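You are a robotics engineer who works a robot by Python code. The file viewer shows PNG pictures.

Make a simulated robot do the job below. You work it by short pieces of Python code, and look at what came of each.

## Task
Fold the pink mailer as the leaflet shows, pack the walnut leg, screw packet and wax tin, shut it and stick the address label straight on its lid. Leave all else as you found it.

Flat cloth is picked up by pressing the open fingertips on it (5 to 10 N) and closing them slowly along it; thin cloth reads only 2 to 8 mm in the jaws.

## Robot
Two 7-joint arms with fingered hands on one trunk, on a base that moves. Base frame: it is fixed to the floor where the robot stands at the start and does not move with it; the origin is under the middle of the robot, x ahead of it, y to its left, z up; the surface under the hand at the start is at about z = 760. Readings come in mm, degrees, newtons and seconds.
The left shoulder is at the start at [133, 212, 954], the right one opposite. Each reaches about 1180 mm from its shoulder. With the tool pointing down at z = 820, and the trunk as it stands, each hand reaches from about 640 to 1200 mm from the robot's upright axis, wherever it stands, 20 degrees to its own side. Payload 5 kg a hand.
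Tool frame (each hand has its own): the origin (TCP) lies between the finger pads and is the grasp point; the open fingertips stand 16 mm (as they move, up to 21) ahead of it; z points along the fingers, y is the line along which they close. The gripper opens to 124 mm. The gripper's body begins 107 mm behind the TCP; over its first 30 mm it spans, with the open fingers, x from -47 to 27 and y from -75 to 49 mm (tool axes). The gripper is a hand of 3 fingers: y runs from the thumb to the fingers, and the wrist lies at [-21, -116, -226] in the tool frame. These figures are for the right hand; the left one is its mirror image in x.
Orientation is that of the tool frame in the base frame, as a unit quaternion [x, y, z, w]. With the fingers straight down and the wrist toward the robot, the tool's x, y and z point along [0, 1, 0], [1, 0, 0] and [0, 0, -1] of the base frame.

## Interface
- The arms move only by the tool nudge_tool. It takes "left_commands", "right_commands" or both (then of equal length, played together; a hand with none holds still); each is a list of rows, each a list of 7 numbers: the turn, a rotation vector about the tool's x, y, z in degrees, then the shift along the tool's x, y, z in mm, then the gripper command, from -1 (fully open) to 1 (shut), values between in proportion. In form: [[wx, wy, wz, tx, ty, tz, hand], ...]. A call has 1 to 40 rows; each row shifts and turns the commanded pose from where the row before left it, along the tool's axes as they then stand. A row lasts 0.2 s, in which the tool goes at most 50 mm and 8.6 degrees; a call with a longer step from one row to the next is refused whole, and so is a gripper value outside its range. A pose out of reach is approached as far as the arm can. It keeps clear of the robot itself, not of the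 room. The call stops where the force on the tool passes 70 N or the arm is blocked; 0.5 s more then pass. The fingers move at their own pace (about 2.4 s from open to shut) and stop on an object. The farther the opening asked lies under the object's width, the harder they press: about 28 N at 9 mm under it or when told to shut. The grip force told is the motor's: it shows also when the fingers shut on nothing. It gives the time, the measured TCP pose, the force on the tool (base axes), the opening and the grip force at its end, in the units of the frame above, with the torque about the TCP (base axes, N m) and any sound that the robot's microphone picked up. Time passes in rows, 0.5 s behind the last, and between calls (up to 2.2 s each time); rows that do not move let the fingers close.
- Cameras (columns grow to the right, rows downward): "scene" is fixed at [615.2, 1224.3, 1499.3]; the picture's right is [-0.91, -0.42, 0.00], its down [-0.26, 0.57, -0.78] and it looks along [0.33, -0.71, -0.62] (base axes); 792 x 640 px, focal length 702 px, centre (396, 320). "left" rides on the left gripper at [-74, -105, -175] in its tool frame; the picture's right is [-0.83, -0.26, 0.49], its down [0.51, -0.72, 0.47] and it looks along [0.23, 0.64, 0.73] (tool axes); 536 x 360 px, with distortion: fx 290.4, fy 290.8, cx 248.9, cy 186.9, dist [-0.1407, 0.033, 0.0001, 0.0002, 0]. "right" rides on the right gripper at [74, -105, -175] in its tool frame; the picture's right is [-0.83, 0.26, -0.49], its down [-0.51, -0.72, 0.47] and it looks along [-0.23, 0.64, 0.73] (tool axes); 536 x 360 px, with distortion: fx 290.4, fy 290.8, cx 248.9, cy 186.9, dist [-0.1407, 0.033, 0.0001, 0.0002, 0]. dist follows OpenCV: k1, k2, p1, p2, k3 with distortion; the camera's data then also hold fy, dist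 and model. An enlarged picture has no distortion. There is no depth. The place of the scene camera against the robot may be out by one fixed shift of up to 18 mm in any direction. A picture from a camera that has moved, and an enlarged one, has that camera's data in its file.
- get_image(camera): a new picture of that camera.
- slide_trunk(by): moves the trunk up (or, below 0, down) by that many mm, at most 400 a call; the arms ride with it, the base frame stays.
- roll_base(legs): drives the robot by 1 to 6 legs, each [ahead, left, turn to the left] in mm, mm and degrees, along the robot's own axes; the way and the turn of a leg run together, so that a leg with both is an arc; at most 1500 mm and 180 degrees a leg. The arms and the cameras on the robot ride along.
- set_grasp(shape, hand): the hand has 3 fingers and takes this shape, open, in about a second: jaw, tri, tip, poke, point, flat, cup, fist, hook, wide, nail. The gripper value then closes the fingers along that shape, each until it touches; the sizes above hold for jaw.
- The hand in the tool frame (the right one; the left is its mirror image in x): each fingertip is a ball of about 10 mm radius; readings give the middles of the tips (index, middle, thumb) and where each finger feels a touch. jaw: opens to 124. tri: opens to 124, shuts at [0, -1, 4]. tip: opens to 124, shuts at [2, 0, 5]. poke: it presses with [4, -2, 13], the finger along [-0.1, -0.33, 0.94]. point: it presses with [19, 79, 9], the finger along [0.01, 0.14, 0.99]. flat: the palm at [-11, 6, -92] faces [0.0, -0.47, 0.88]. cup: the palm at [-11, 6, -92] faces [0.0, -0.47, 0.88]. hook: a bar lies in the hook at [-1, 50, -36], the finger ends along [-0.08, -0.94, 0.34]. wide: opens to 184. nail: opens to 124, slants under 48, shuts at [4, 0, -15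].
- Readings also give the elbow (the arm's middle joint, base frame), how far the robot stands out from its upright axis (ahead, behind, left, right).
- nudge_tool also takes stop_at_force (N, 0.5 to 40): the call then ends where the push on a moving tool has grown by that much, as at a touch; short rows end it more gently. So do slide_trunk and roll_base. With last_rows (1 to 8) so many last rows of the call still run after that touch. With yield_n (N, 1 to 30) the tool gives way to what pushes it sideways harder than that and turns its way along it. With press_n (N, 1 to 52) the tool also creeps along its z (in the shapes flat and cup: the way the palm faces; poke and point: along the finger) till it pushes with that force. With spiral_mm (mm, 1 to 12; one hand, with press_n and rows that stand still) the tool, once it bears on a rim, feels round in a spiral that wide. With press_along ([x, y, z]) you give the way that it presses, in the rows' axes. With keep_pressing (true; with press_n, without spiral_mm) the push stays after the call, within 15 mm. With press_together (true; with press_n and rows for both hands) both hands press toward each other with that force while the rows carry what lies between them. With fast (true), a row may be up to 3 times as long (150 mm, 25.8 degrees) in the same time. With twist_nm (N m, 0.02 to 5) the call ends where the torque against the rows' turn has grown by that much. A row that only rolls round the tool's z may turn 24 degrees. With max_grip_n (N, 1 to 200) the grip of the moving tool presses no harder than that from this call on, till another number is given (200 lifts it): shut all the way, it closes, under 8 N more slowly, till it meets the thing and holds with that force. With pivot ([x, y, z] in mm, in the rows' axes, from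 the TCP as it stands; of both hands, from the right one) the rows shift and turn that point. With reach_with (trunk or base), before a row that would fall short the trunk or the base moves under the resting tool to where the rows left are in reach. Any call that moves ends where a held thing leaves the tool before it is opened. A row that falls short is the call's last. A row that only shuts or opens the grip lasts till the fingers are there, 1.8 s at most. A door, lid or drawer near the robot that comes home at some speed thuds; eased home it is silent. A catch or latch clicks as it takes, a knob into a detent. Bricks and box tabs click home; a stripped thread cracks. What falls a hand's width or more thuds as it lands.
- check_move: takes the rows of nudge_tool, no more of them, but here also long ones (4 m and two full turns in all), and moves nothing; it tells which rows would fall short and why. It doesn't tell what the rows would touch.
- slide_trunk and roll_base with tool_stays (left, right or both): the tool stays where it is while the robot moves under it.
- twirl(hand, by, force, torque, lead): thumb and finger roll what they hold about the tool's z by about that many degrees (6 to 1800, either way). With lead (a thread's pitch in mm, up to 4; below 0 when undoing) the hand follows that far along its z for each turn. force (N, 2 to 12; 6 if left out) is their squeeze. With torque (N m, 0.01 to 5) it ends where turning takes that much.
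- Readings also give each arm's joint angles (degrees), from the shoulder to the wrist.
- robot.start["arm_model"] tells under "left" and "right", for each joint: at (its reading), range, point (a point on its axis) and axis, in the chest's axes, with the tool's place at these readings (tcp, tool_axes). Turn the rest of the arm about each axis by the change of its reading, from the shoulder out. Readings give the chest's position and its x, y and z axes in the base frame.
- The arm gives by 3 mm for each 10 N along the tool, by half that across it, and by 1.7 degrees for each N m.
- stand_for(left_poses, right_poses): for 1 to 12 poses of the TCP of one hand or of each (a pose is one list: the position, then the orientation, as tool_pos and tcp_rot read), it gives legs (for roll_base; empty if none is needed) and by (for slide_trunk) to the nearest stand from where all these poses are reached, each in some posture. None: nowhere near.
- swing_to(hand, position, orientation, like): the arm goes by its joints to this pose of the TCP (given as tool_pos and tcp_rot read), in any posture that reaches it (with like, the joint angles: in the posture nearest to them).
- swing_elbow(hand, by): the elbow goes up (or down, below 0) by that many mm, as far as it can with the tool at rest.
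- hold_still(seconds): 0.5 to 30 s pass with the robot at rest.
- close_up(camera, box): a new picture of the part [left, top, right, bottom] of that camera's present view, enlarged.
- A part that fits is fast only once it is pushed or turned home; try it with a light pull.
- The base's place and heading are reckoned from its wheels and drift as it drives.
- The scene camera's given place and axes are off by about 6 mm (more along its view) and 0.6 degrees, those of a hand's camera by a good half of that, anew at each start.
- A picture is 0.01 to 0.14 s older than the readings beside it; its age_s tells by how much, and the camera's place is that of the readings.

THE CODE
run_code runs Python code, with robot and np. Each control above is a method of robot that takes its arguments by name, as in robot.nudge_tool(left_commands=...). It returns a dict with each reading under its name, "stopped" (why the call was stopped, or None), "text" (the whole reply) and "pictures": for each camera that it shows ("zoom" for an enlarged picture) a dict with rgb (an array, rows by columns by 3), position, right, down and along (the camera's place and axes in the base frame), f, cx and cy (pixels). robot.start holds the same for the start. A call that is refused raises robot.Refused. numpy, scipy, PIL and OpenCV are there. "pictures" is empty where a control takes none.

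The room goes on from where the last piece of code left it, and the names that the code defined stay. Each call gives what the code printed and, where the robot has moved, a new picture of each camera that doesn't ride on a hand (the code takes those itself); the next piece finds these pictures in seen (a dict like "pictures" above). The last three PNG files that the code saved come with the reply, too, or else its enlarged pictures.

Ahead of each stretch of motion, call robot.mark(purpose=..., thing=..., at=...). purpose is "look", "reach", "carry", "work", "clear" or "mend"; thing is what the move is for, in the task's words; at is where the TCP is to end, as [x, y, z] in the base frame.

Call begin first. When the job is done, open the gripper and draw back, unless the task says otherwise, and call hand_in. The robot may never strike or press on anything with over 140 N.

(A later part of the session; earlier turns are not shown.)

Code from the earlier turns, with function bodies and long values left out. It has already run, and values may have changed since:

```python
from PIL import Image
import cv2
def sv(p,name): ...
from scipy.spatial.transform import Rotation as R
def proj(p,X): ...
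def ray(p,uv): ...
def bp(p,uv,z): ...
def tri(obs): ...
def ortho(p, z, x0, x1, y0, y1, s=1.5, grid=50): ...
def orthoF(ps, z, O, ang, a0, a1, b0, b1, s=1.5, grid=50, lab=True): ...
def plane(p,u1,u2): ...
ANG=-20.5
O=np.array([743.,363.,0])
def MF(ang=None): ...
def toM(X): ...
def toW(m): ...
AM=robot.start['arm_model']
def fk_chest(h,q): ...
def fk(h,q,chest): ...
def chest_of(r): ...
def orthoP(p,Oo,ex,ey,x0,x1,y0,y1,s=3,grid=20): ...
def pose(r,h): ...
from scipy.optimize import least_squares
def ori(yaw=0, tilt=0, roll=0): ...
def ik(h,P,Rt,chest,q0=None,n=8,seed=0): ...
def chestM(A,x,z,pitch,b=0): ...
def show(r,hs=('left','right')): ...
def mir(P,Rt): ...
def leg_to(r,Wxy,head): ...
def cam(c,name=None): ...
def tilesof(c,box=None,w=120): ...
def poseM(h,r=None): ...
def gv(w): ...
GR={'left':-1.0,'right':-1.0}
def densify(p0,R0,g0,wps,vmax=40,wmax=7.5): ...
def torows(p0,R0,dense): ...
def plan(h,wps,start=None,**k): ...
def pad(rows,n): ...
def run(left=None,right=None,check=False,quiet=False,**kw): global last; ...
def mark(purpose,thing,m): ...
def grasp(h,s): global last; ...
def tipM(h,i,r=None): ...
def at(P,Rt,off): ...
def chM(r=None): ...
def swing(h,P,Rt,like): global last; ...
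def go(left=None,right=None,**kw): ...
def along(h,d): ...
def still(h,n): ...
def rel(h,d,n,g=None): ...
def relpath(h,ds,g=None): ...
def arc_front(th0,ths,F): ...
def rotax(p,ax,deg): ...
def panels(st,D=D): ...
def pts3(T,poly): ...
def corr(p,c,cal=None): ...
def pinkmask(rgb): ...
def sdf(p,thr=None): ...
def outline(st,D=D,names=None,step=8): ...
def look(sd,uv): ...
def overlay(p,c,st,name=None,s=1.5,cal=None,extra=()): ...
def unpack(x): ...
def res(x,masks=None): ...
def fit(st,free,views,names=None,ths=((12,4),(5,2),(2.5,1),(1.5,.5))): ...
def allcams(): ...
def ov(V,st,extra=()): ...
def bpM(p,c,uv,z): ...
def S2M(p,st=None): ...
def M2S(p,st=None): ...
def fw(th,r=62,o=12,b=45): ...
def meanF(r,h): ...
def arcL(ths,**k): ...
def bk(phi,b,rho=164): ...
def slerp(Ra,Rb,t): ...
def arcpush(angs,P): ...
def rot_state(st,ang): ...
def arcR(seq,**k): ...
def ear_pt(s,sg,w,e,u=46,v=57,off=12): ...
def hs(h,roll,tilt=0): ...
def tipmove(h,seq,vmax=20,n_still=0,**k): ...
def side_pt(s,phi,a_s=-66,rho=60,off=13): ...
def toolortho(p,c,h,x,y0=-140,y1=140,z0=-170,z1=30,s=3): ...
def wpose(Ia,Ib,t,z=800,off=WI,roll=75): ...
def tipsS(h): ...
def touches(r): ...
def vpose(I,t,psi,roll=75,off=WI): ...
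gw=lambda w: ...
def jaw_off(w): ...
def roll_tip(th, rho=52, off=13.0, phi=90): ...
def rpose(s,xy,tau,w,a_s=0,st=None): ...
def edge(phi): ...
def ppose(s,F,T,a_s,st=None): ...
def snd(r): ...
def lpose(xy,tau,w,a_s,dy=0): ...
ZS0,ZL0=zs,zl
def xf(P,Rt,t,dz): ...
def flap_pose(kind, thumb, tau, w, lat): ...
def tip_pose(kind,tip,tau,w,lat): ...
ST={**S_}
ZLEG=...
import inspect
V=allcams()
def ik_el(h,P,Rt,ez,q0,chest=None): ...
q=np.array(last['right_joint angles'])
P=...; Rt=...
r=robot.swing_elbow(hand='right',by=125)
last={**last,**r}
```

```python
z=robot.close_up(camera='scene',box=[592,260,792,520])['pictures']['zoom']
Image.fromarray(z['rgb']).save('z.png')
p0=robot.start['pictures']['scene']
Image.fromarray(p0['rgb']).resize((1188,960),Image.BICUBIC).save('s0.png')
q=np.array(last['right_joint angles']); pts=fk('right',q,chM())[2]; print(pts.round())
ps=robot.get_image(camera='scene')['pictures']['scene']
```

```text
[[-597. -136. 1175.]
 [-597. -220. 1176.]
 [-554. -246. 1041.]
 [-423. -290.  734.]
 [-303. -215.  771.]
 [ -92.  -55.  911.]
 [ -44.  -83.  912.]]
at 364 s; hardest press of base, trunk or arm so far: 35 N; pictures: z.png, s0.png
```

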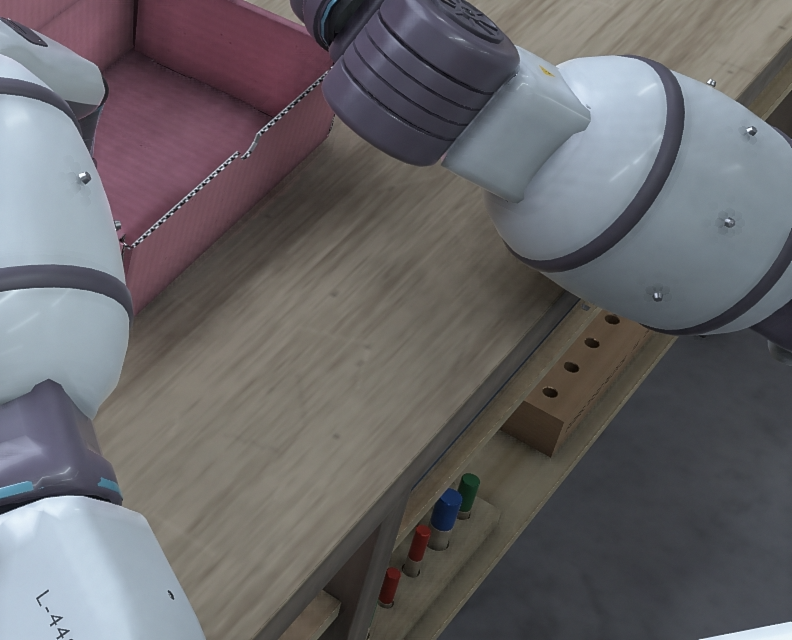

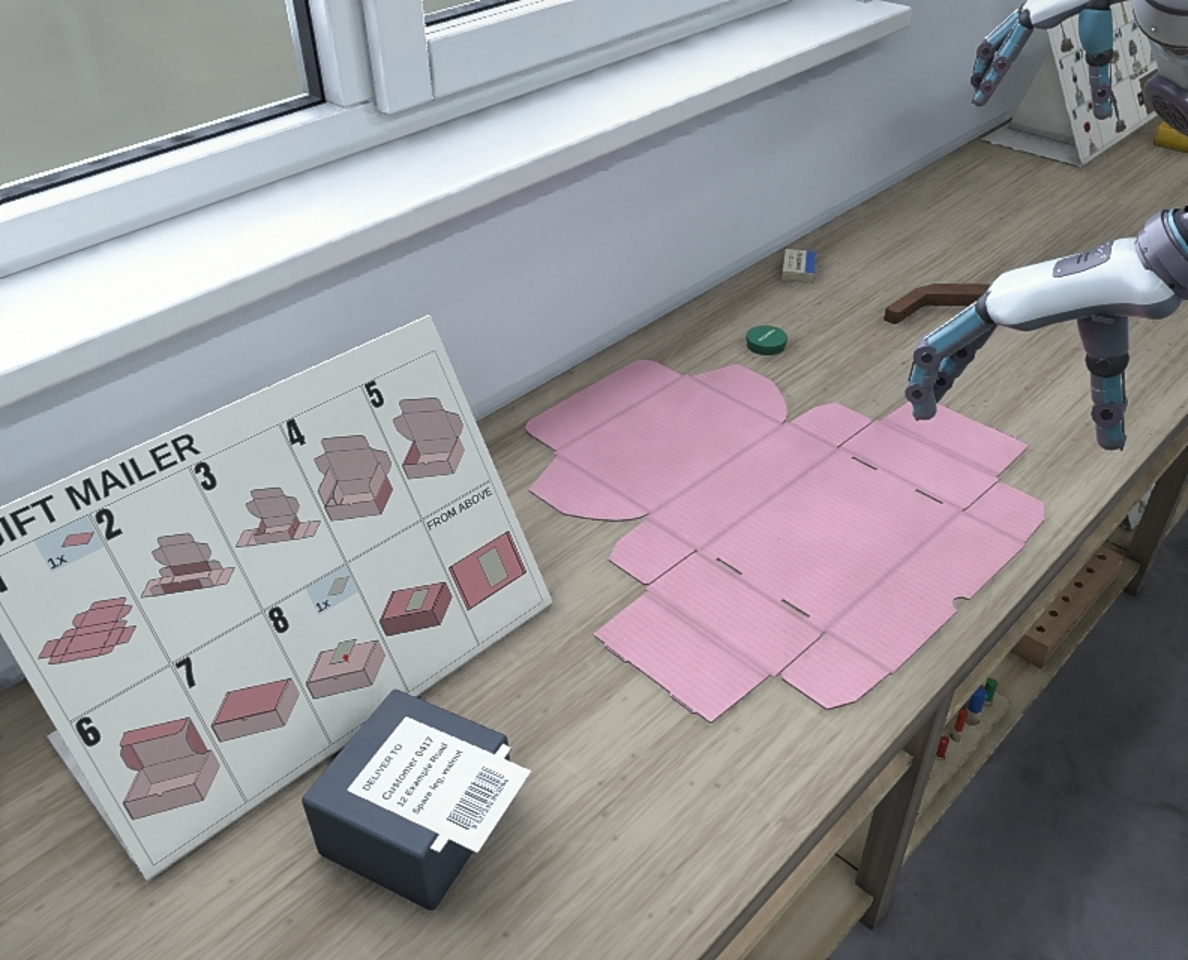

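```python
Qp=lambda d:R.from_euler('y',d,degrees=True).as_matrix()
P0,R0=poseM('right')
def pit(t,d): return (t[0],Qp(d)@t[1],t[2])
wa=pit(tip_pose('R',(73,155),88,58,928),18); wb=pit(tip_pose('R',(63,144),85,58,928),18)
w0=(P0+np.array([-4,0,-3]),Qp(15)@R0,gv(58))
def ik_near(h,P,Rt,q0,chest=None):
    chest=chest or chM(); rg=np.array(AM[h]['range']); q0=np.array(q0,float)
    def f(q):
        p,Rm,pts,_=fk(h,q,chest)
        return np.r_[(p-P),R.from_matrix(Rm@Rt.T).as_rotvec()*300,0.02*(q-q0)]
    s=least_squares(f,np.clip(q0,rg[:,0]+.5,rg[:,1]-.5),bounds=(rg[:,0],rg[:,1]),max_nfev=100)
    return s.x,np.linalg.norm(s.fun[:6]),fk(h,s.x,chest)[2]
def bulb(pts):
    c=pts[4]+0.3*(pts[5]-pts[4]); d=np.hypot(max(0,-190-c[0]),c[2]-760); return c.round(),round(d)
q0=np.array(last['right_joint angles']); print(bulb(fk('right',q0,chM())[2]))
for w in (w0,wa,wb):
    q0,e,pts=ik_near('right',w[0],w[1],q0); print(q0.round(),round(e,1),pts[3].round(),bulb(pts))
rows=plan('right',[w0+(8,),wa+(5,),wb+(5,)],wmax=4)
print(len(rows)); print(robot.check_move(right_commands=rows)['text'])
```

```text
(array([-240., -167.,  813.]), 72)
[ 52.   9. -29. 113. -47. -80. 133.] 0.0 [-402. -276.  741.] (array([-229., -159.,  848.]), 96)
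[ 53.   6. -30. 112. -50. -87. 130.] 0.0 [-392. -249.  743.] (array([-223., -131.,  853.]), 99)
[ 52.   6. -30. 114. -48. -86. 130.] 0.0 [-403. -253.  738.] (array([-237., -133.,  852.]), 104)
11
every row is in reach
right fingertips at the last pose, as now bent (base frame): [[813.0, 169.0, 931.0], [806.0, 169.0, 909.0], [830.0, 244.0, 926.0]]
at 364 s; hardest press of base, trunk or arm so far: 35 N; pictures: scene
```

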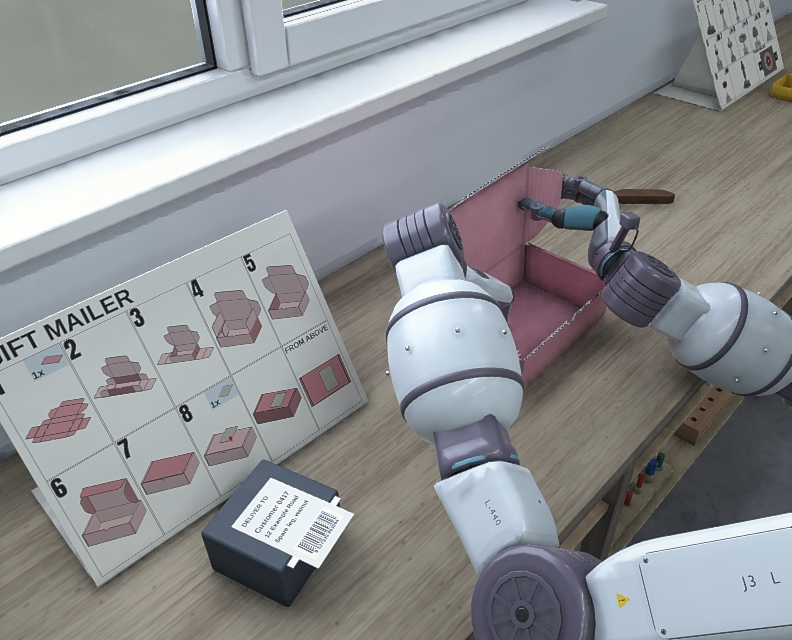

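```python
mark('work','right dust flap of the mailer',wb[0])
r=run(right=rows+still('right',1))
print(r['stopped'],snd(r),touches(r)); print(toM(last['right_elbow']),tipsS('right'))
print([l for l in r['text'].split('\n') if 'leant' in l or 'press' in l])
V=allcams()
for p,c in V[:2]: Image.fromarray(p['rgb']).resize((p['rgb'].shape[1]*3//2,p['rgb'].shape[0]*3//2),Image.BICUBIC).save(c+'.png')
```

```text
t 367.3 stopped: None
right M [ 123.8 -122.8  925.6] y [ 0.09 -1.   -0.03] z [ 0.94  0.09 -0.32] F [ 0.8 -2.2  0.9] w 57.7 gf 0.1 q [55, 11, -35, 114, -44, -90, 133]
  | left_touch: [[-9.1, 6.1, 5.2], [15.1, 5.0, 3.1], [-1.0, -4.0, 0.8]]
  | right_touch: [[10.4, 37.8, -18.5], [-17.7, 32.0, 2.1], -]
  | right joints allow a turn about the tool's z of: [100.0, -220.0]
  | the right forearm leant on something, up to 18 N
  | hardest press of base, trunk or arm so far: 35 N
  | stops so far: 2
None [] ['left_touch: [[-9.1, 6.1, 5.2], [15.1, 5.0, 3.1], [-1.0, -4.0, 0.8]]', 'right_touch: [[10.4, 37.8, -18.5], [-17.7, 32.0, 2.1], -]']
[-380.77147052 -288.52034111  751.5       ] [[67.3, -143.9, 931.6], [59.4, -146.9, 908.4], [57.5, -67.1, 925.6]]
['the right forearm leant on something, up to 18 N', 'hardest press of base, trunk or arm so far: 35 N']
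at 367 s; hardest press of base, trunk or arm so far: 35 N; pictures: scene, left.png, right.png
```

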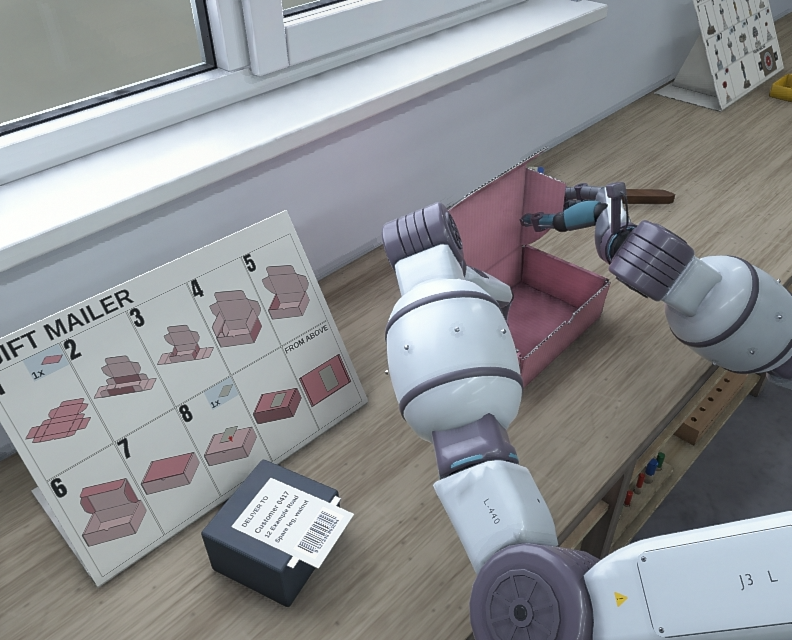

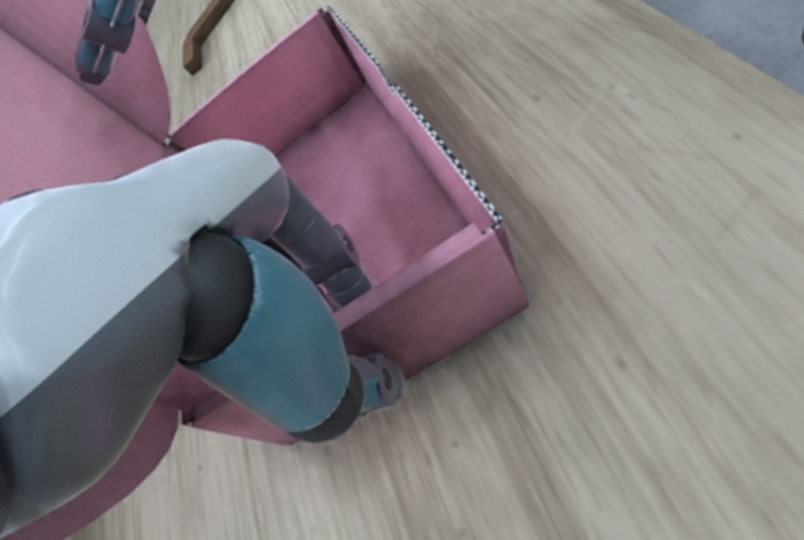

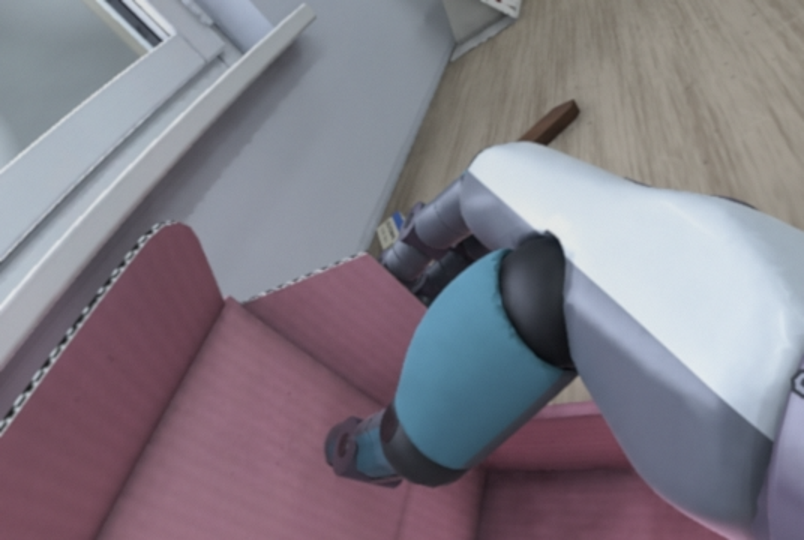

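```python
s0=dict(ST); s0['dR']=52
st=fit(s0,['a','b','yaw','k','lid','dR','t'],V)
print(st)
ov(V,st if isinstance(st,dict) else st[0])
```

```text
fit {'a': 65.9, 'b': -14.2, 'yaw': 1.9, 'k': 81.5, 'lid': 5.7, 'dR': 67.0, 't': 49.8} n 87 sd 0.78
{'a': 65.9, 'b': -14.2, 'yaw': 1.9, 'f': 86.5, 'pitch': 0, 'piv': -43, 'k': 81.5, 'lid': 5.7, 'dR': 67.0, 'ekR': 90, 'efR': 90, 'oR': 90, 'iR': 180, 'ekL': 90, 'efL': 90, 'oL': 90, 'iL': 180, 't': 49.8}
at 367 s; hardest press of base, trunk or arm so far: 35 N; pictures: a.png, b.png, c.png
```

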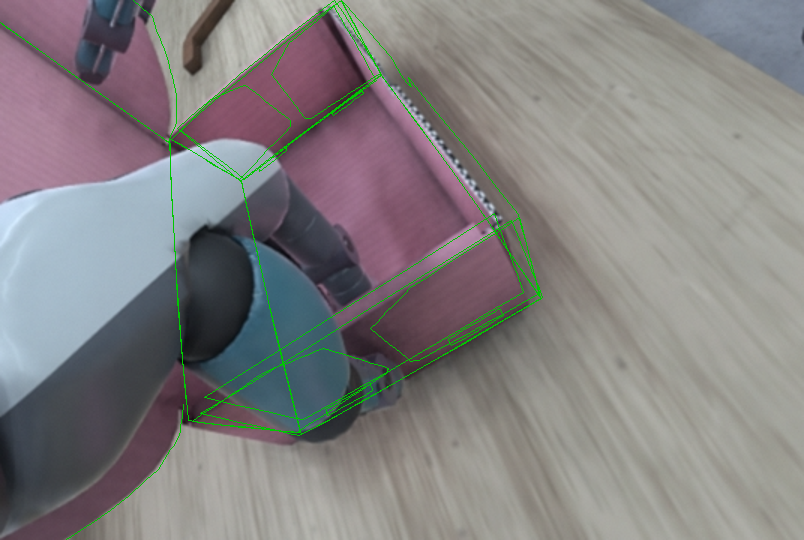

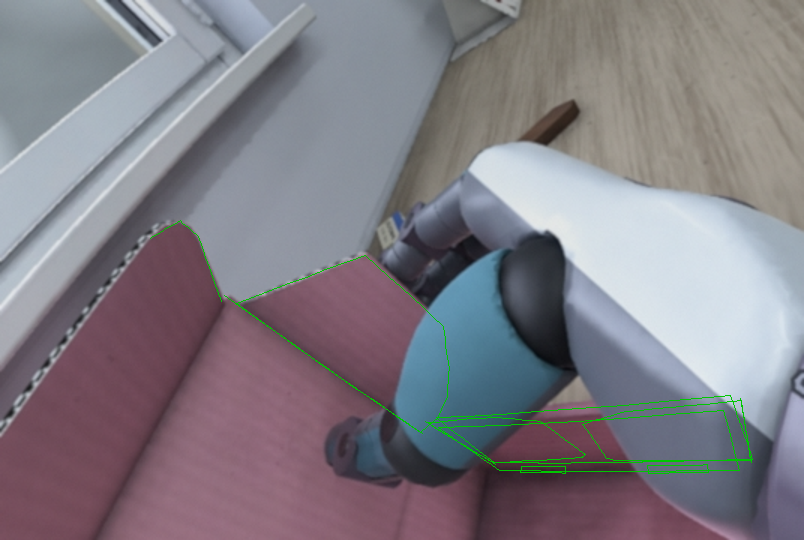

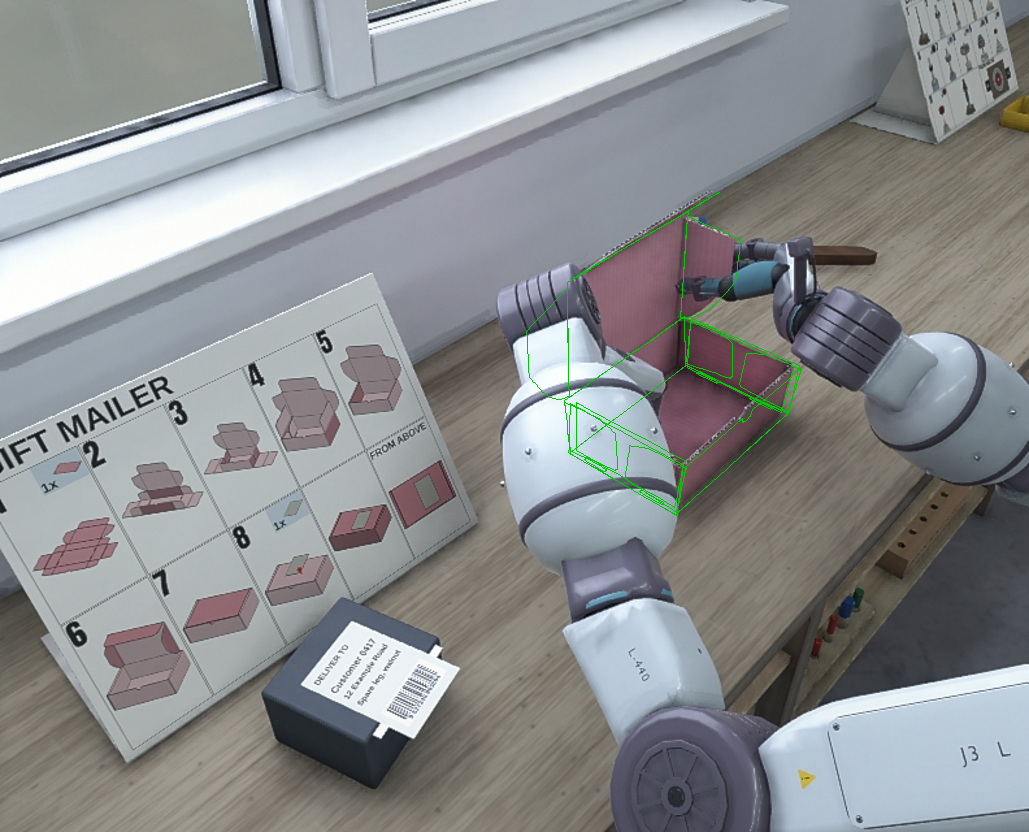

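```python
z=robot.close_up(camera='scene',box=[505,140,665,270])['pictures']['zoom']
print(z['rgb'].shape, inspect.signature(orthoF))
def toolview(p,c,h,x,name,s=4,yr=(-130,110),zr=(-200,30)):
    P,Rt=poseM(h); ys=np.arange(yr[0],yr[1],1/s); zs=np.arange(zr[0],zr[1],1/s); Y,Z=np.meshgrid(ys,zs)
    X=toW(P+np.stack([np.full_like(Y,x),Y,Z],-1)@Rt.T); uv=proj(corr(p,c),X).astype(np.float32)
    im=cv2.remap(p['rgb'],uv[...,0],uv[...,1],cv2.INTER_CUBIC)
    for y in range(yr[0]+10,yr[1],20):
        cv2.line(im,(int((y-yr[0])*s),0),(int((y-yr[0])*s),im.shape[0]),(255,255,0),1); cv2.putText(im,str(y),(int((y-yr[0])*s)+2,12),0,.4,(255,255,255),1)
    for zz in range(zr[0],zr[1],20):
        cv2.line(im,(0,int((zz-zr[0])*s)),(im.shape[1],int((zz-zr[0])*s)),(255,255,0),1); cv2.putText(im,str(zz),(2,int((zz-zr[0])*s)-2),0,.4,(255,255,255),1)
    Image.fromarray(im).save(name)
toolview(z,'scene','right',5,'a.png')
Image.fromarray(z['rgb']).save('b.png')
p0=robot.start['pictures']['scene']
print(robot.start['left_fingertips'], robot.start['left_gripper_width'])
```

```text
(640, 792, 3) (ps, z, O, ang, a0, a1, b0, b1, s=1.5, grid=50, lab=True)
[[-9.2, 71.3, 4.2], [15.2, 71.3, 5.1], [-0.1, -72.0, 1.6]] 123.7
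at 367 s; hardest press of base, trunk or arm so far: 35 N; pictures: a.png, b.png
```

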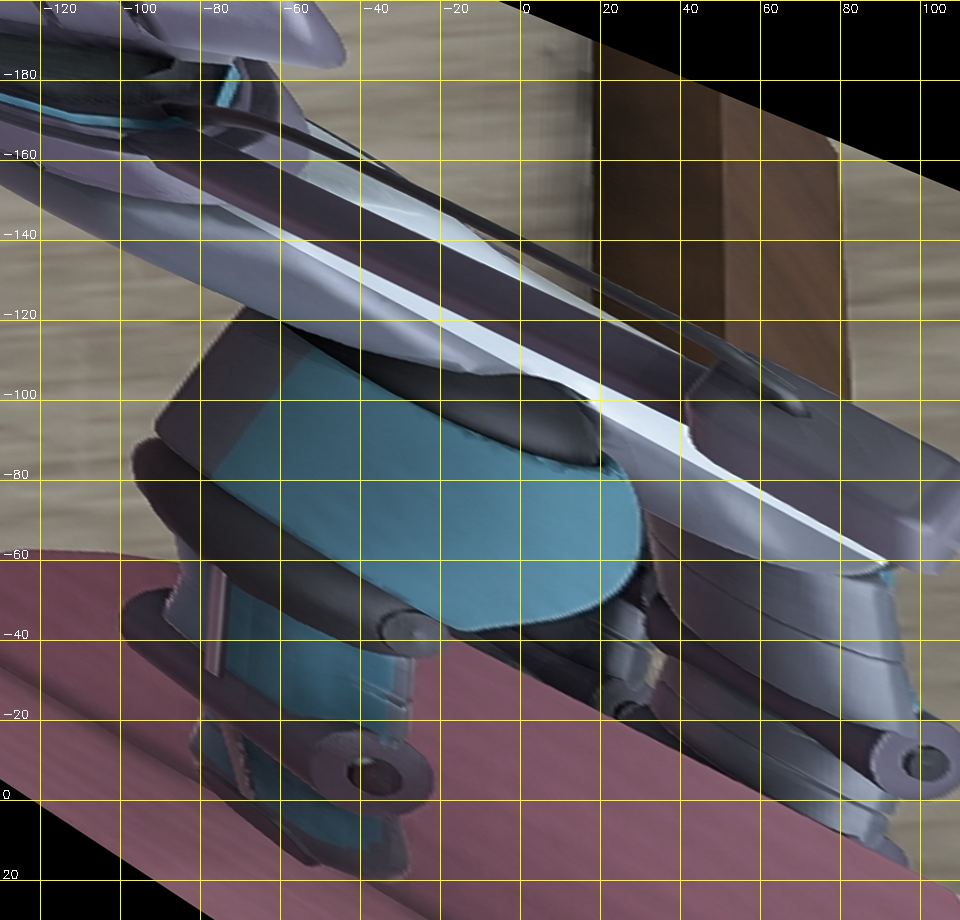

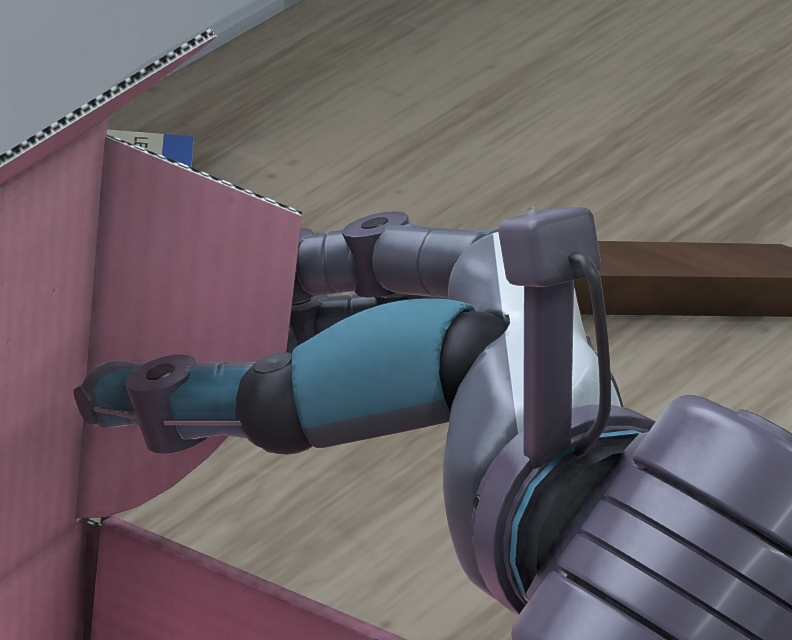

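```python
def toolview2(p,c,P,Rt,x,name,s=4,yr=(-130,110),zr=(-200,30)):
    ys=np.arange(yr[0],yr[1],1/s); zs=np.arange(zr[0],zr[1],1/s); Y,Z=np.meshgrid(ys,zs)
    X=toW(P+np.stack([np.full_like(Y,x),Y,Z],-1)@Rt.T); uv=proj(corr(p,c),X).astype(np.float32)
    im=cv2.remap(p['rgb'],uv[...,0],uv[...,1],cv2.INTER_CUBIC)
    for y in range(yr[0]+10,yr[1],20):
        cv2.line(im,(int((y-yr[0])*s),0),(int((y-yr[0])*s),im.shape[0]),(255,255,0),1); cv2.putText(im,str(y),(int((y-yr[0])*s)+2,12),0,.4,(255,255,255),1)
    for zz in range(zr[0],zr[1],20):
        cv2.line(im,(0,int((zz-zr[0])*s)),(im.shape[1],int((zz-zr[0])*s)),(255,255,0),1); cv2.putText(im,str(zz),(2,int((zz-zr[0])*s)-2),0,.4,(255,255,255),1)
    Image.fromarray(im).save(name)
P,Rt=poseM('left',robot.start); toolview2(p0,'scene',P,Rt,8,'a.png')
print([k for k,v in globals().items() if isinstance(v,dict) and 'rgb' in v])
im=orthoF(corr(ZLEG,'scene'),781,O,ANG,80,240,-620,-400,4,20)
print(type(im)); (im if hasattr(im,'save') else Image.fromarray(im)).save('b.png')
```

```text
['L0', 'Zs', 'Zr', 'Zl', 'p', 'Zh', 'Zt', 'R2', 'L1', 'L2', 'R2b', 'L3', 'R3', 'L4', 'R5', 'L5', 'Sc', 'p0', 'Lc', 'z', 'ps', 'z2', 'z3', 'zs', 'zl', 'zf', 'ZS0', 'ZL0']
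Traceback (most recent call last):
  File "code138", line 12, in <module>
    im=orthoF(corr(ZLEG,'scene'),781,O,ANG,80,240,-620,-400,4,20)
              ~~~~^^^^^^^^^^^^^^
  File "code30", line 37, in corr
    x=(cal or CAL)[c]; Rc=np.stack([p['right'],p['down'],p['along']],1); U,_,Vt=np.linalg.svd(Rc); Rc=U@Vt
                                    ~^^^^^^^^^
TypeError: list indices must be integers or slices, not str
at 367 s; hardest press of base, trunk or arm so far: 35 N; pictures: a.png
```

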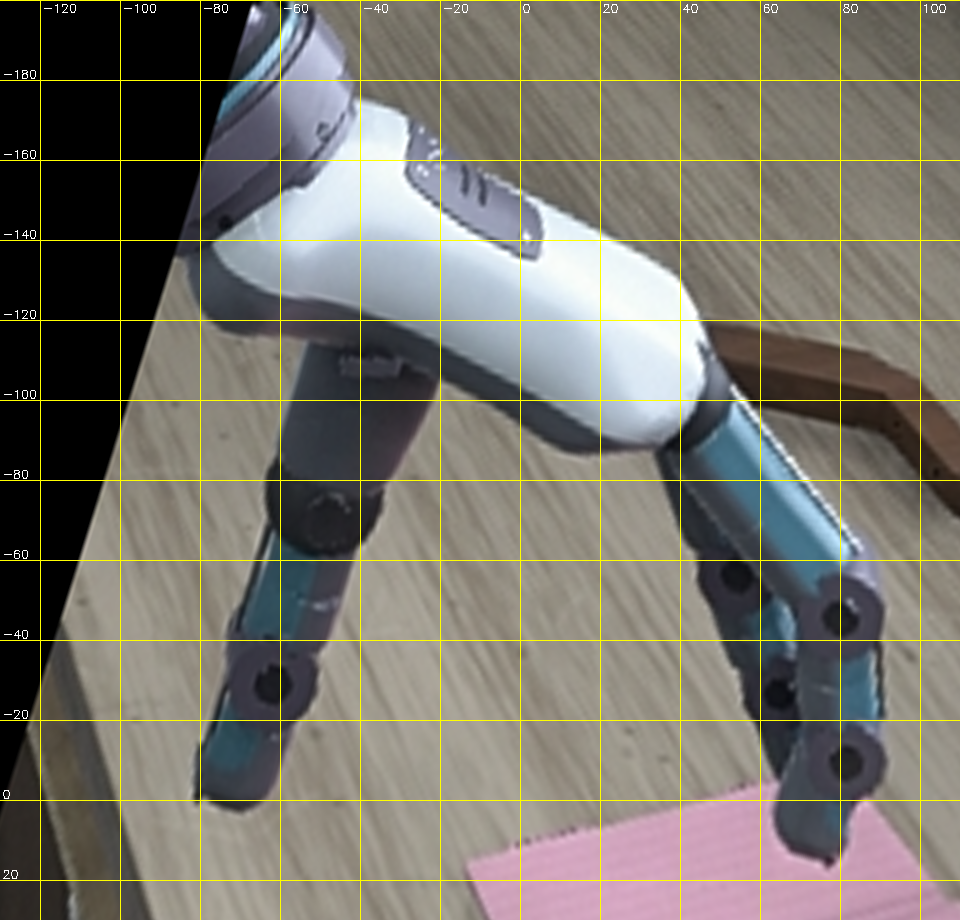

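```python
print(type(ZLEG),len(ZLEG),[type(x) for x in ZLEG])
ST.update(a=65.9,b=-15,yaw=1.2,dR=42)
def trace(h,rows,start=None,q0=None,every=2):
    P,Rt=start or poseM(h); q=np.array(q0 if q0 is not None else last[h+'_joint angles'],float)
    for i,r_ in enumerate(rows):
        P=P+Rt@np.array(r_[3:6]); Rt=Rt@R.from_rotvec(np.radians(r_[:3])).as_matrix()
        q,e,pts=ik_near(h,P,Rt,q)
        if i%every==0 or i==len(rows)-1: print(i,P.round(),q.round(),round(e,1),'el',pts[3].round(),bulb(pts))
    return q
P0,R0=poseM('right')
Rleg=ori(-46,0,0)
rr=plan('right',[(np.array([70,-137,935.]),R0,gv(58),18),(np.array([55,-200,945.]),slerp(R0,Rleg,.15),gv(50),30),(np.array([75,-330,945.]),slerp(R0,Rleg,.5),gv(50),40),(np.array([160,-525,890.]),Rleg,gv(50),40)])
print(len(rr)); trace('right',rr)
Pl,Rl=poseM('left')
Rw=R.from_euler('z',ST['yaw'],degrees=True).as_matrix()@ori(0,40,-65)
print(Rw.round(2))
PW=np.array([95,235,935.])
g40=gv(40)
ll=still('left',3)+[[0,0,0,0,0,0,g40]]*3
GR0=GR['left']; GR['left']=g40
ll+=plan('left',[(Pl+np.array([0,0,95.]),Rl,g40,30),(Pl+np.array([-10,50,150.]),slerp(Rl,Rw,.25),g40,40),(PW+np.array([0,0,10]),Rw,gv(70),40)],wmax=8.4)
GR['left']=GR0
print(len(ll)); trace('left',ll)
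n=max(len(ll),len(rr)); print(robot.check_move(left_commands=pad(ll,n),right_commands=pad(rr,n))['text'])
```

```text
<class 'list'> 3 [<class 'tuple'>, <class 'tuple'>, <class 'tuple'>]
17
0 [ 110. -126.  928.] [ 54.  12. -35. 117. -44. -91. 133.] 0.0 el [-388. -296.  748.] (array([-236., -157.,  859.]), 109)
2 [  83. -133.  933.] [ 52.  13. -35. 121. -45. -93. 132.] 0.0 el [-404. -305.  743.] (array([-257., -164.,  859.]), 120)
4 [  65. -158.  938.] [ 51.  16. -33. 126. -40. -95. 127.] 0.0 el [-412. -330.  745.] (array([-270., -192.,  869.]), 135)
6 [  55. -200.  945.] [ 51.  21. -28. 130. -30. -97. 118.] 0.0 el [-413. -372.  758.] (array([-272., -240.,  891.]), 155)
8 [  65. -265.  945.] [  54.   28.  -21.  129.  -13. -100.  106.] 0.0 el [-402. -432.  790.] (array([-254., -312.,  928.]), 179)
10 [  75. -330.  945.] [  57.   35.  -15.  125.    2. -102.   93.] 0.0 el [-392. -483.  829.] (array([-233., -378.,  965.]), 210)
12 [ 103. -395.  927.] [  61.   40.  -14.  116.   12. -100.   81.] 0.0 el [-381. -518.  866.] (array([-200., -432.,  988.]), 228)
14 [ 132. -460.  908.] [ 66.  43. -16. 104.  18. -98.  68.] 0.0 el [-361. -539.  903.] (array([-161., -477., 1007.]), 247)
16 [ 160. -525.  890.] [ 74.  44. -21.  90.  21. -96.  53.] 0.0 el [-332. -544.  939.] (array([-116., -510., 1022.]), 262)
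[[-0.01  0.75  0.66]
 [ 0.42  0.6  -0.68]
 [-0.91  0.27 -0.32]]
26
0 [ 68. 107. 797.] [ 77.  29. -37.  91.  75. -91. -50.] 0.0 el [-273.  421.  893.] (array([-73., 316., 955.]), 195)
2 [ 68. 107. 797.] [ 77.  29. -37.  91.  75. -91. -50.] 0.0 el [-273.  421.  893.] (array([-73., 316., 955.]), 195)
4 [ 68. 107. 797.] [ 77.  29. -37.  91.  75. -91. -50.] 0.0 el [-273.  421.  893.] (array([-73., 316., 955.]), 195)
6 [ 68. 107. 820.] [ 78.  29. -37.  92.  76. -93. -49.] 0.0 el [-266.  422.  902.] (array([-70., 316., 972.]), 212)
8 [ 68. 107. 868.] [ 81.  29. -36.  93.  77. -96. -46.] 0.0 el [-252.  422.  920.] (array([ -62.,  316., 1006.]), 246)
10 [ 65. 120. 905.] [ 80.  31. -31.  95.  80. -95. -40.] 0.0 el [-260.  436.  921.] (array([ -71.,  341., 1021.]), 261)
12 [ 60. 145. 933.] [ 75.  34. -23.  99.  83. -88. -30.] 0.0 el [-295.  461.  902.] (array([-103.,  387., 1013.]), 253)
14 [ 61. 164. 946.] [ 68.  35. -15. 102.  84. -81. -21.] 0.0 el [-334.  474.  876.] (array([-138.,  418.,  991.]), 231)
16 [ 67. 177. 946.] [ 60.  34.  -8. 105.  82. -72. -12.] 0.0 el [-375.  471.  843.] (array([-175.,  431.,  957.]), 197)
18 [ 73. 190. 946.] [ 53.  32.  -1. 109.  77. -63.  -2.] 0.0 el [-415.  456.  808.] (array([-212.,  430.,  922.]), 164)
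20 [ 80. 203. 946.] [ 47.  27.   4. 113.  68. -57.  10.] 0.0 el [-450.  423.  774.] (array([-246.,  412.,  889.]), 140)
22 [ 86. 216. 945.] [ 43.  19.   9. 117.  56. -53.  23.] 0.0 el [-475.  366.  739.] (array([-274.,  375.,  859.]), 129)
24 [ 92. 229. 945.] [ 41.   8.  13. 120.  41. -52.  35.] 0.0 el [-487.  282.  714.] (array([-291.,  319.,  837.]), 127)
25 [ 95. 235. 945.] [ 40.   2.  15. 121.  34. -52.  40.] 0.0 el [-487.  232.  708.] (array([-295.,  285.,  831.]), 127)
every row is in reach
left fingertips at the last pose, as now bent (base frame): [[927.0, 547.0, 953.0], [930.0, 558.0, 931.0], [905.0, 544.0, 941.0]]
right fingertips at the last pose, as now bent (base frame): [[732.0, -213.0, 885.0], [711.0, -226.0, 885.0], [693.0, -146.0, 886.0]]
at 367 s; hardest press of base, trunk or arm so far: 35 N; pictures: scene
```

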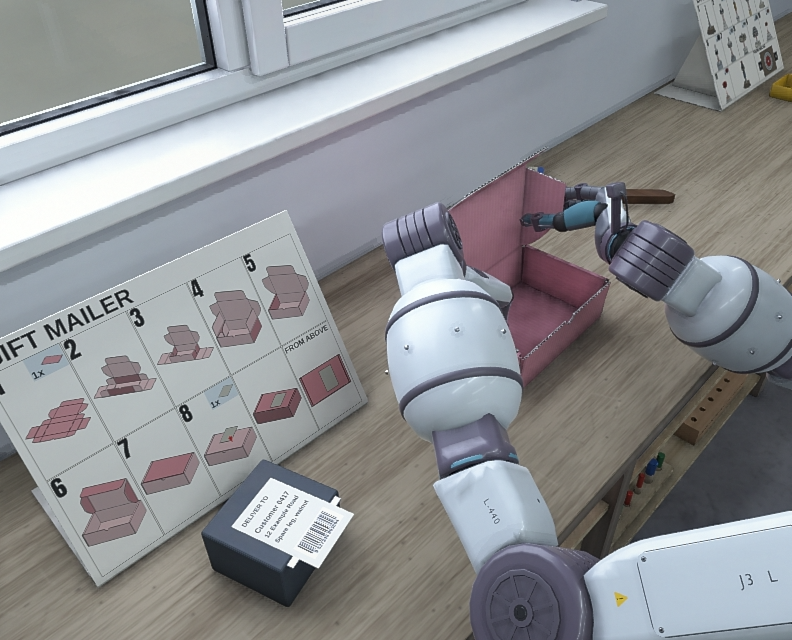

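```python
Rw=ori(-55,0,-10); PW=np.array([60,215,930.])
ll=still('left',4)+[[0,0,0,0,0,0,g40]]*3
GR0=GR['left']; GR['left']=g40
ll+=plan('left',[(Pl+np.array([0,0,30.]),Rl,g40,15),(Pl+np.array([0,0,85.]),Rl,g40,30),(Pl+np.array([-4,35,125.]),slerp(Rl,Rw,.3),g40,30),(PW+np.array([0,0,8]),Rw,gv(50),30)],wmax=8.4)
GR['left']=GR0
print(len(ll),len(rr))
mark('reach','walnut leg',[160,-525,890])
r=go(left=ll,right=rr)
print(toM(last['left_elbow']),toM(last['right_elbow']))
V=allcams()
for p,c in V[:2]: Image.fromarray(p['rgb']).resize((p['rgb'].shape[1]*3//2,p['rgb'].shape[0]*3//2),Image.BICUBIC).save(c+'.png')
```

```text
17 17
t 371.9 stopped: None
left M [ 60.3 216.  934.5] y [ 0.57 -0.82  0.  ] z [-0.14 -0.1  -0.98] F [0.8 0.1 0.2] w 48.8 gf 0.0 q [76, 39, -23, 98, 79, -92, -17]
right M [ 162.4 -521.9  887.8] y [ 0.69 -0.72 -0.  ] z [ 0.  0. -1.] F [0.1 0.7 0.3] w 47.3 gf 0.0 q [74, 44, -22, 90, 22, -96, 54]
  | left joints allow a turn about the tool's z of: [150.0, -200.0]
  | right joints allow a turn about the tool's z of: [40.0, -160.0]
  | hardest press of base, trunk or arm so far: 35 N
  | stops so far: 2
[-303.13020772  497.23005457  926.3       ] [-332.14796582 -547.06510472  939.        ]
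at 372 s; hardest press of base, trunk or arm so far: 35 N; pictures: scene, left.png, right.png
```

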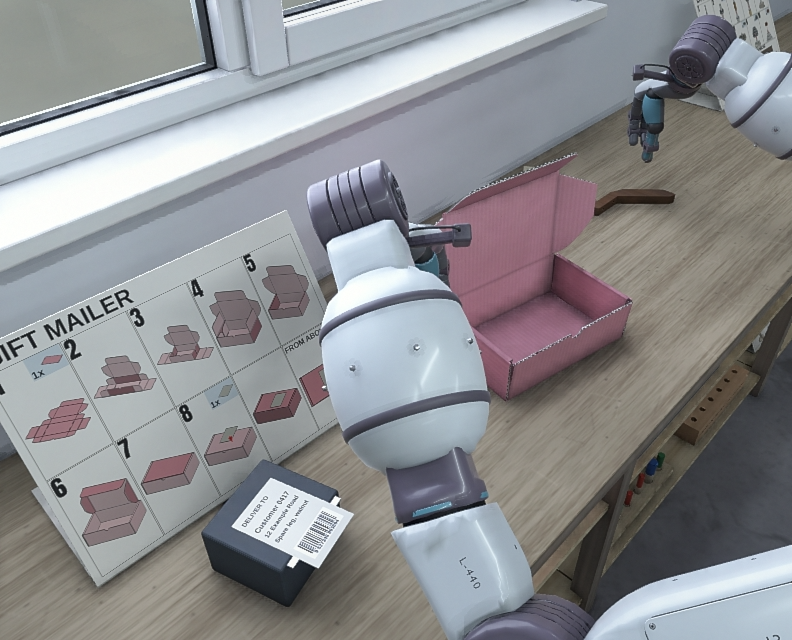

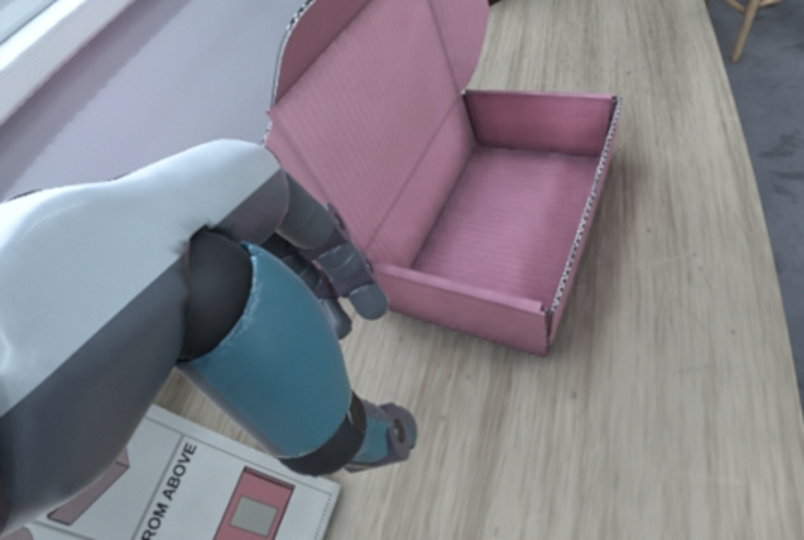

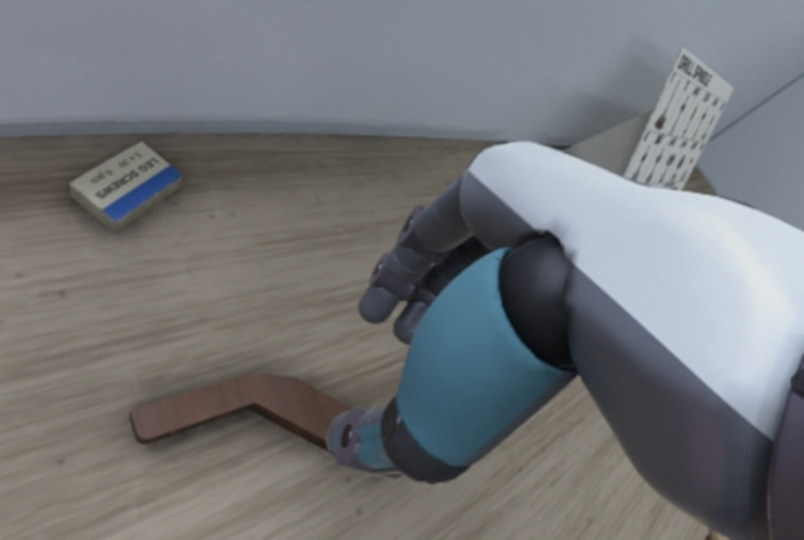

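```python
s0=dict(ST); s0['dR']=42
st=fit(s0,['a','b','yaw','f','k','lid','dR','t'],[V[0],V[2]])
overlay(V[0][0],'left',st,'a.png')
zr=robot.close_up(camera='right',box=[60,190,260,340])['pictures']['zoom']
zs=robot.close_up(camera='scene',box=[575,150,695,240])['pictures']['zoom']
ims=[orthoF(corr(p,c),781,O,ANG,80,240,-620,-400,3,20) for p,c in ((zr,'right'),(zs,'scene'))]
ims=[np.array(i) for i in ims]; Image.fromarray(np.hstack(ims)).save('b.png')
zp=robot.close_up(camera='right',box=[20,70,160,175])['pictures']['zoom']
ims=[np.array(orthoF(corr(p,c),778,O,ANG,310,450,-530,-380,4,20)) for p,c in ((zp,'right'),(ZS0,'scene'))]
Image.fromarray(np.hstack(ims)).save('c.png')
```

```text
fit {'a': 63.7, 'b': -10.8, 'yaw': 2.6, 'f': 84.9, 'k': 90.0, 'lid': -4.2, 'dR': 10.3, 't': 46.6} n 65 sd 0.85
at 372 s; hardest press of base, trunk or arm so far: 35 N; pictures: a.png, b.png, c.png
```

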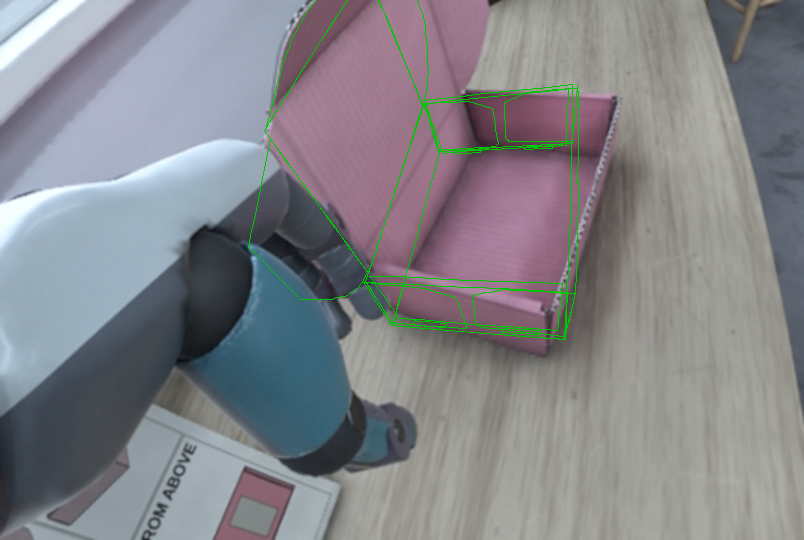

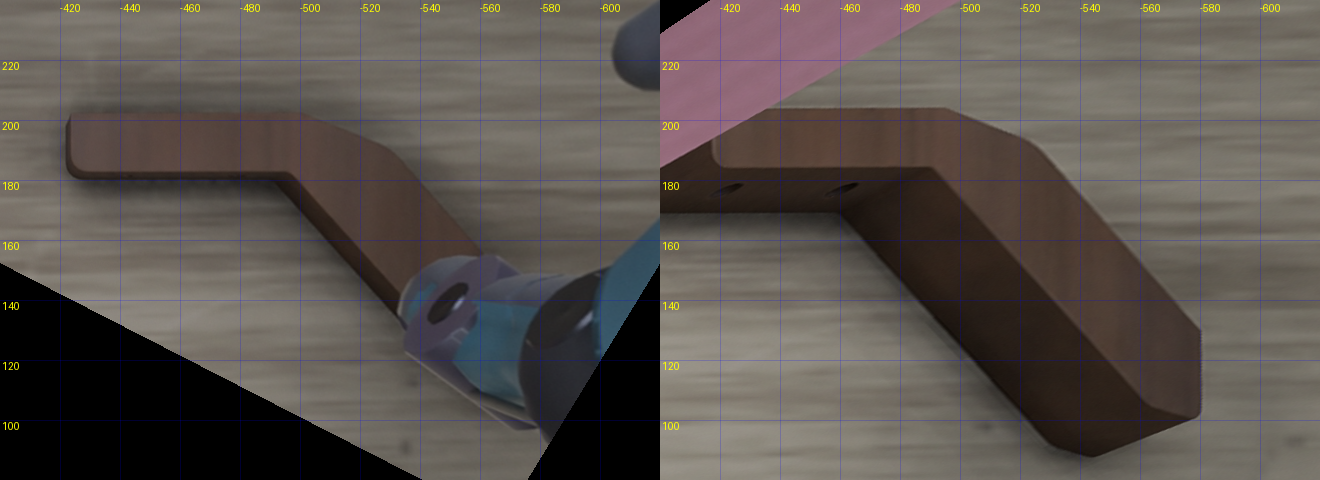

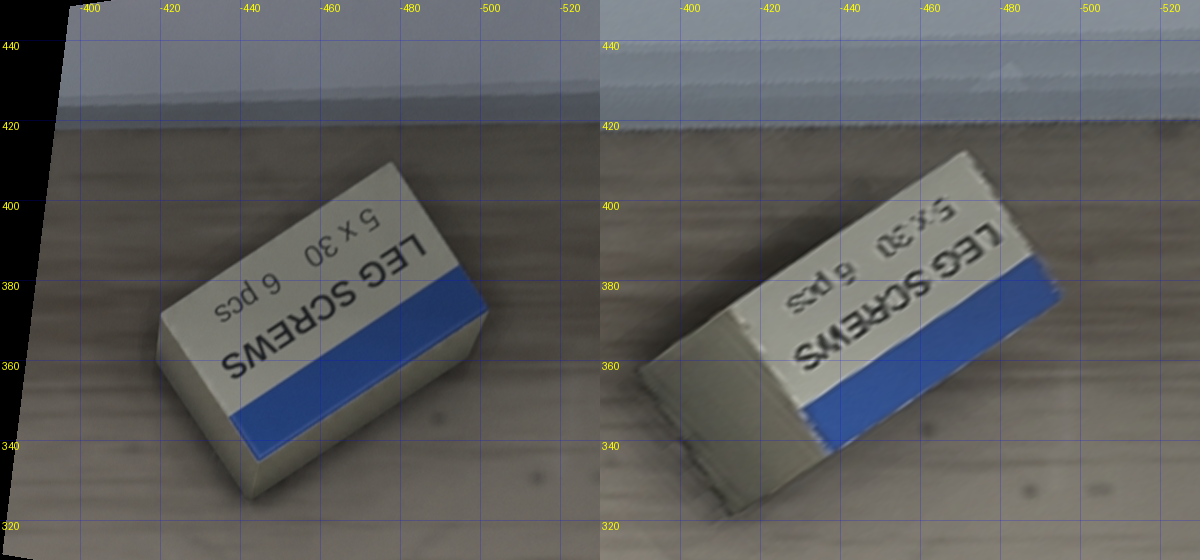

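```python
pl=V[0][0]
c1=bpM(pl,'left',np.array([548,307])/1.5,839); c2=bpM(pl,'left',np.array([620,96])/1.5,839); print(c1,c2)
s0=dict(ST); d=c1-c2; s0['yaw']=np.degrees(np.arctan2(-d[0],d[1])); mid=(c1+c2)/2; s0['a']=mid[0]+84*np.cos(np.radians(s0['yaw'])); s0['b']=mid[1]+84*np.sin(np.radians(s0['yaw'])); s0['dR']=35
print(s0['a'],s0['b'],s0['yaw'])
st=fit(s0,['a','b','yaw','f','k','lid','dR','t'],[V[0],V[2]])
overlay(V[0][0],'left',st,'a.png')
zs=robot.close_up(camera='scene',box=[400,130,680,410])['pictures']['zoom']
overlay(zs,'scene',st,'b.png')
```

```text
[-10.42582145 123.11408313 839.        ] [ -56.74286655 -116.96950208  839.        ]
48.89480983405415 -12.839629003506667 -10.919382264749634
fit {'a': 47.7, 'b': -13.3, 'yaw': -8.9, 'f': 85.0, 'k': 80.1, 'lid': 9.4, 'dR': 40.1, 't': 44.4} n 136 sd 0.77
at 372 s; hardest press of base, trunk or arm so far: 35 N; pictures: a.png, b.png
```

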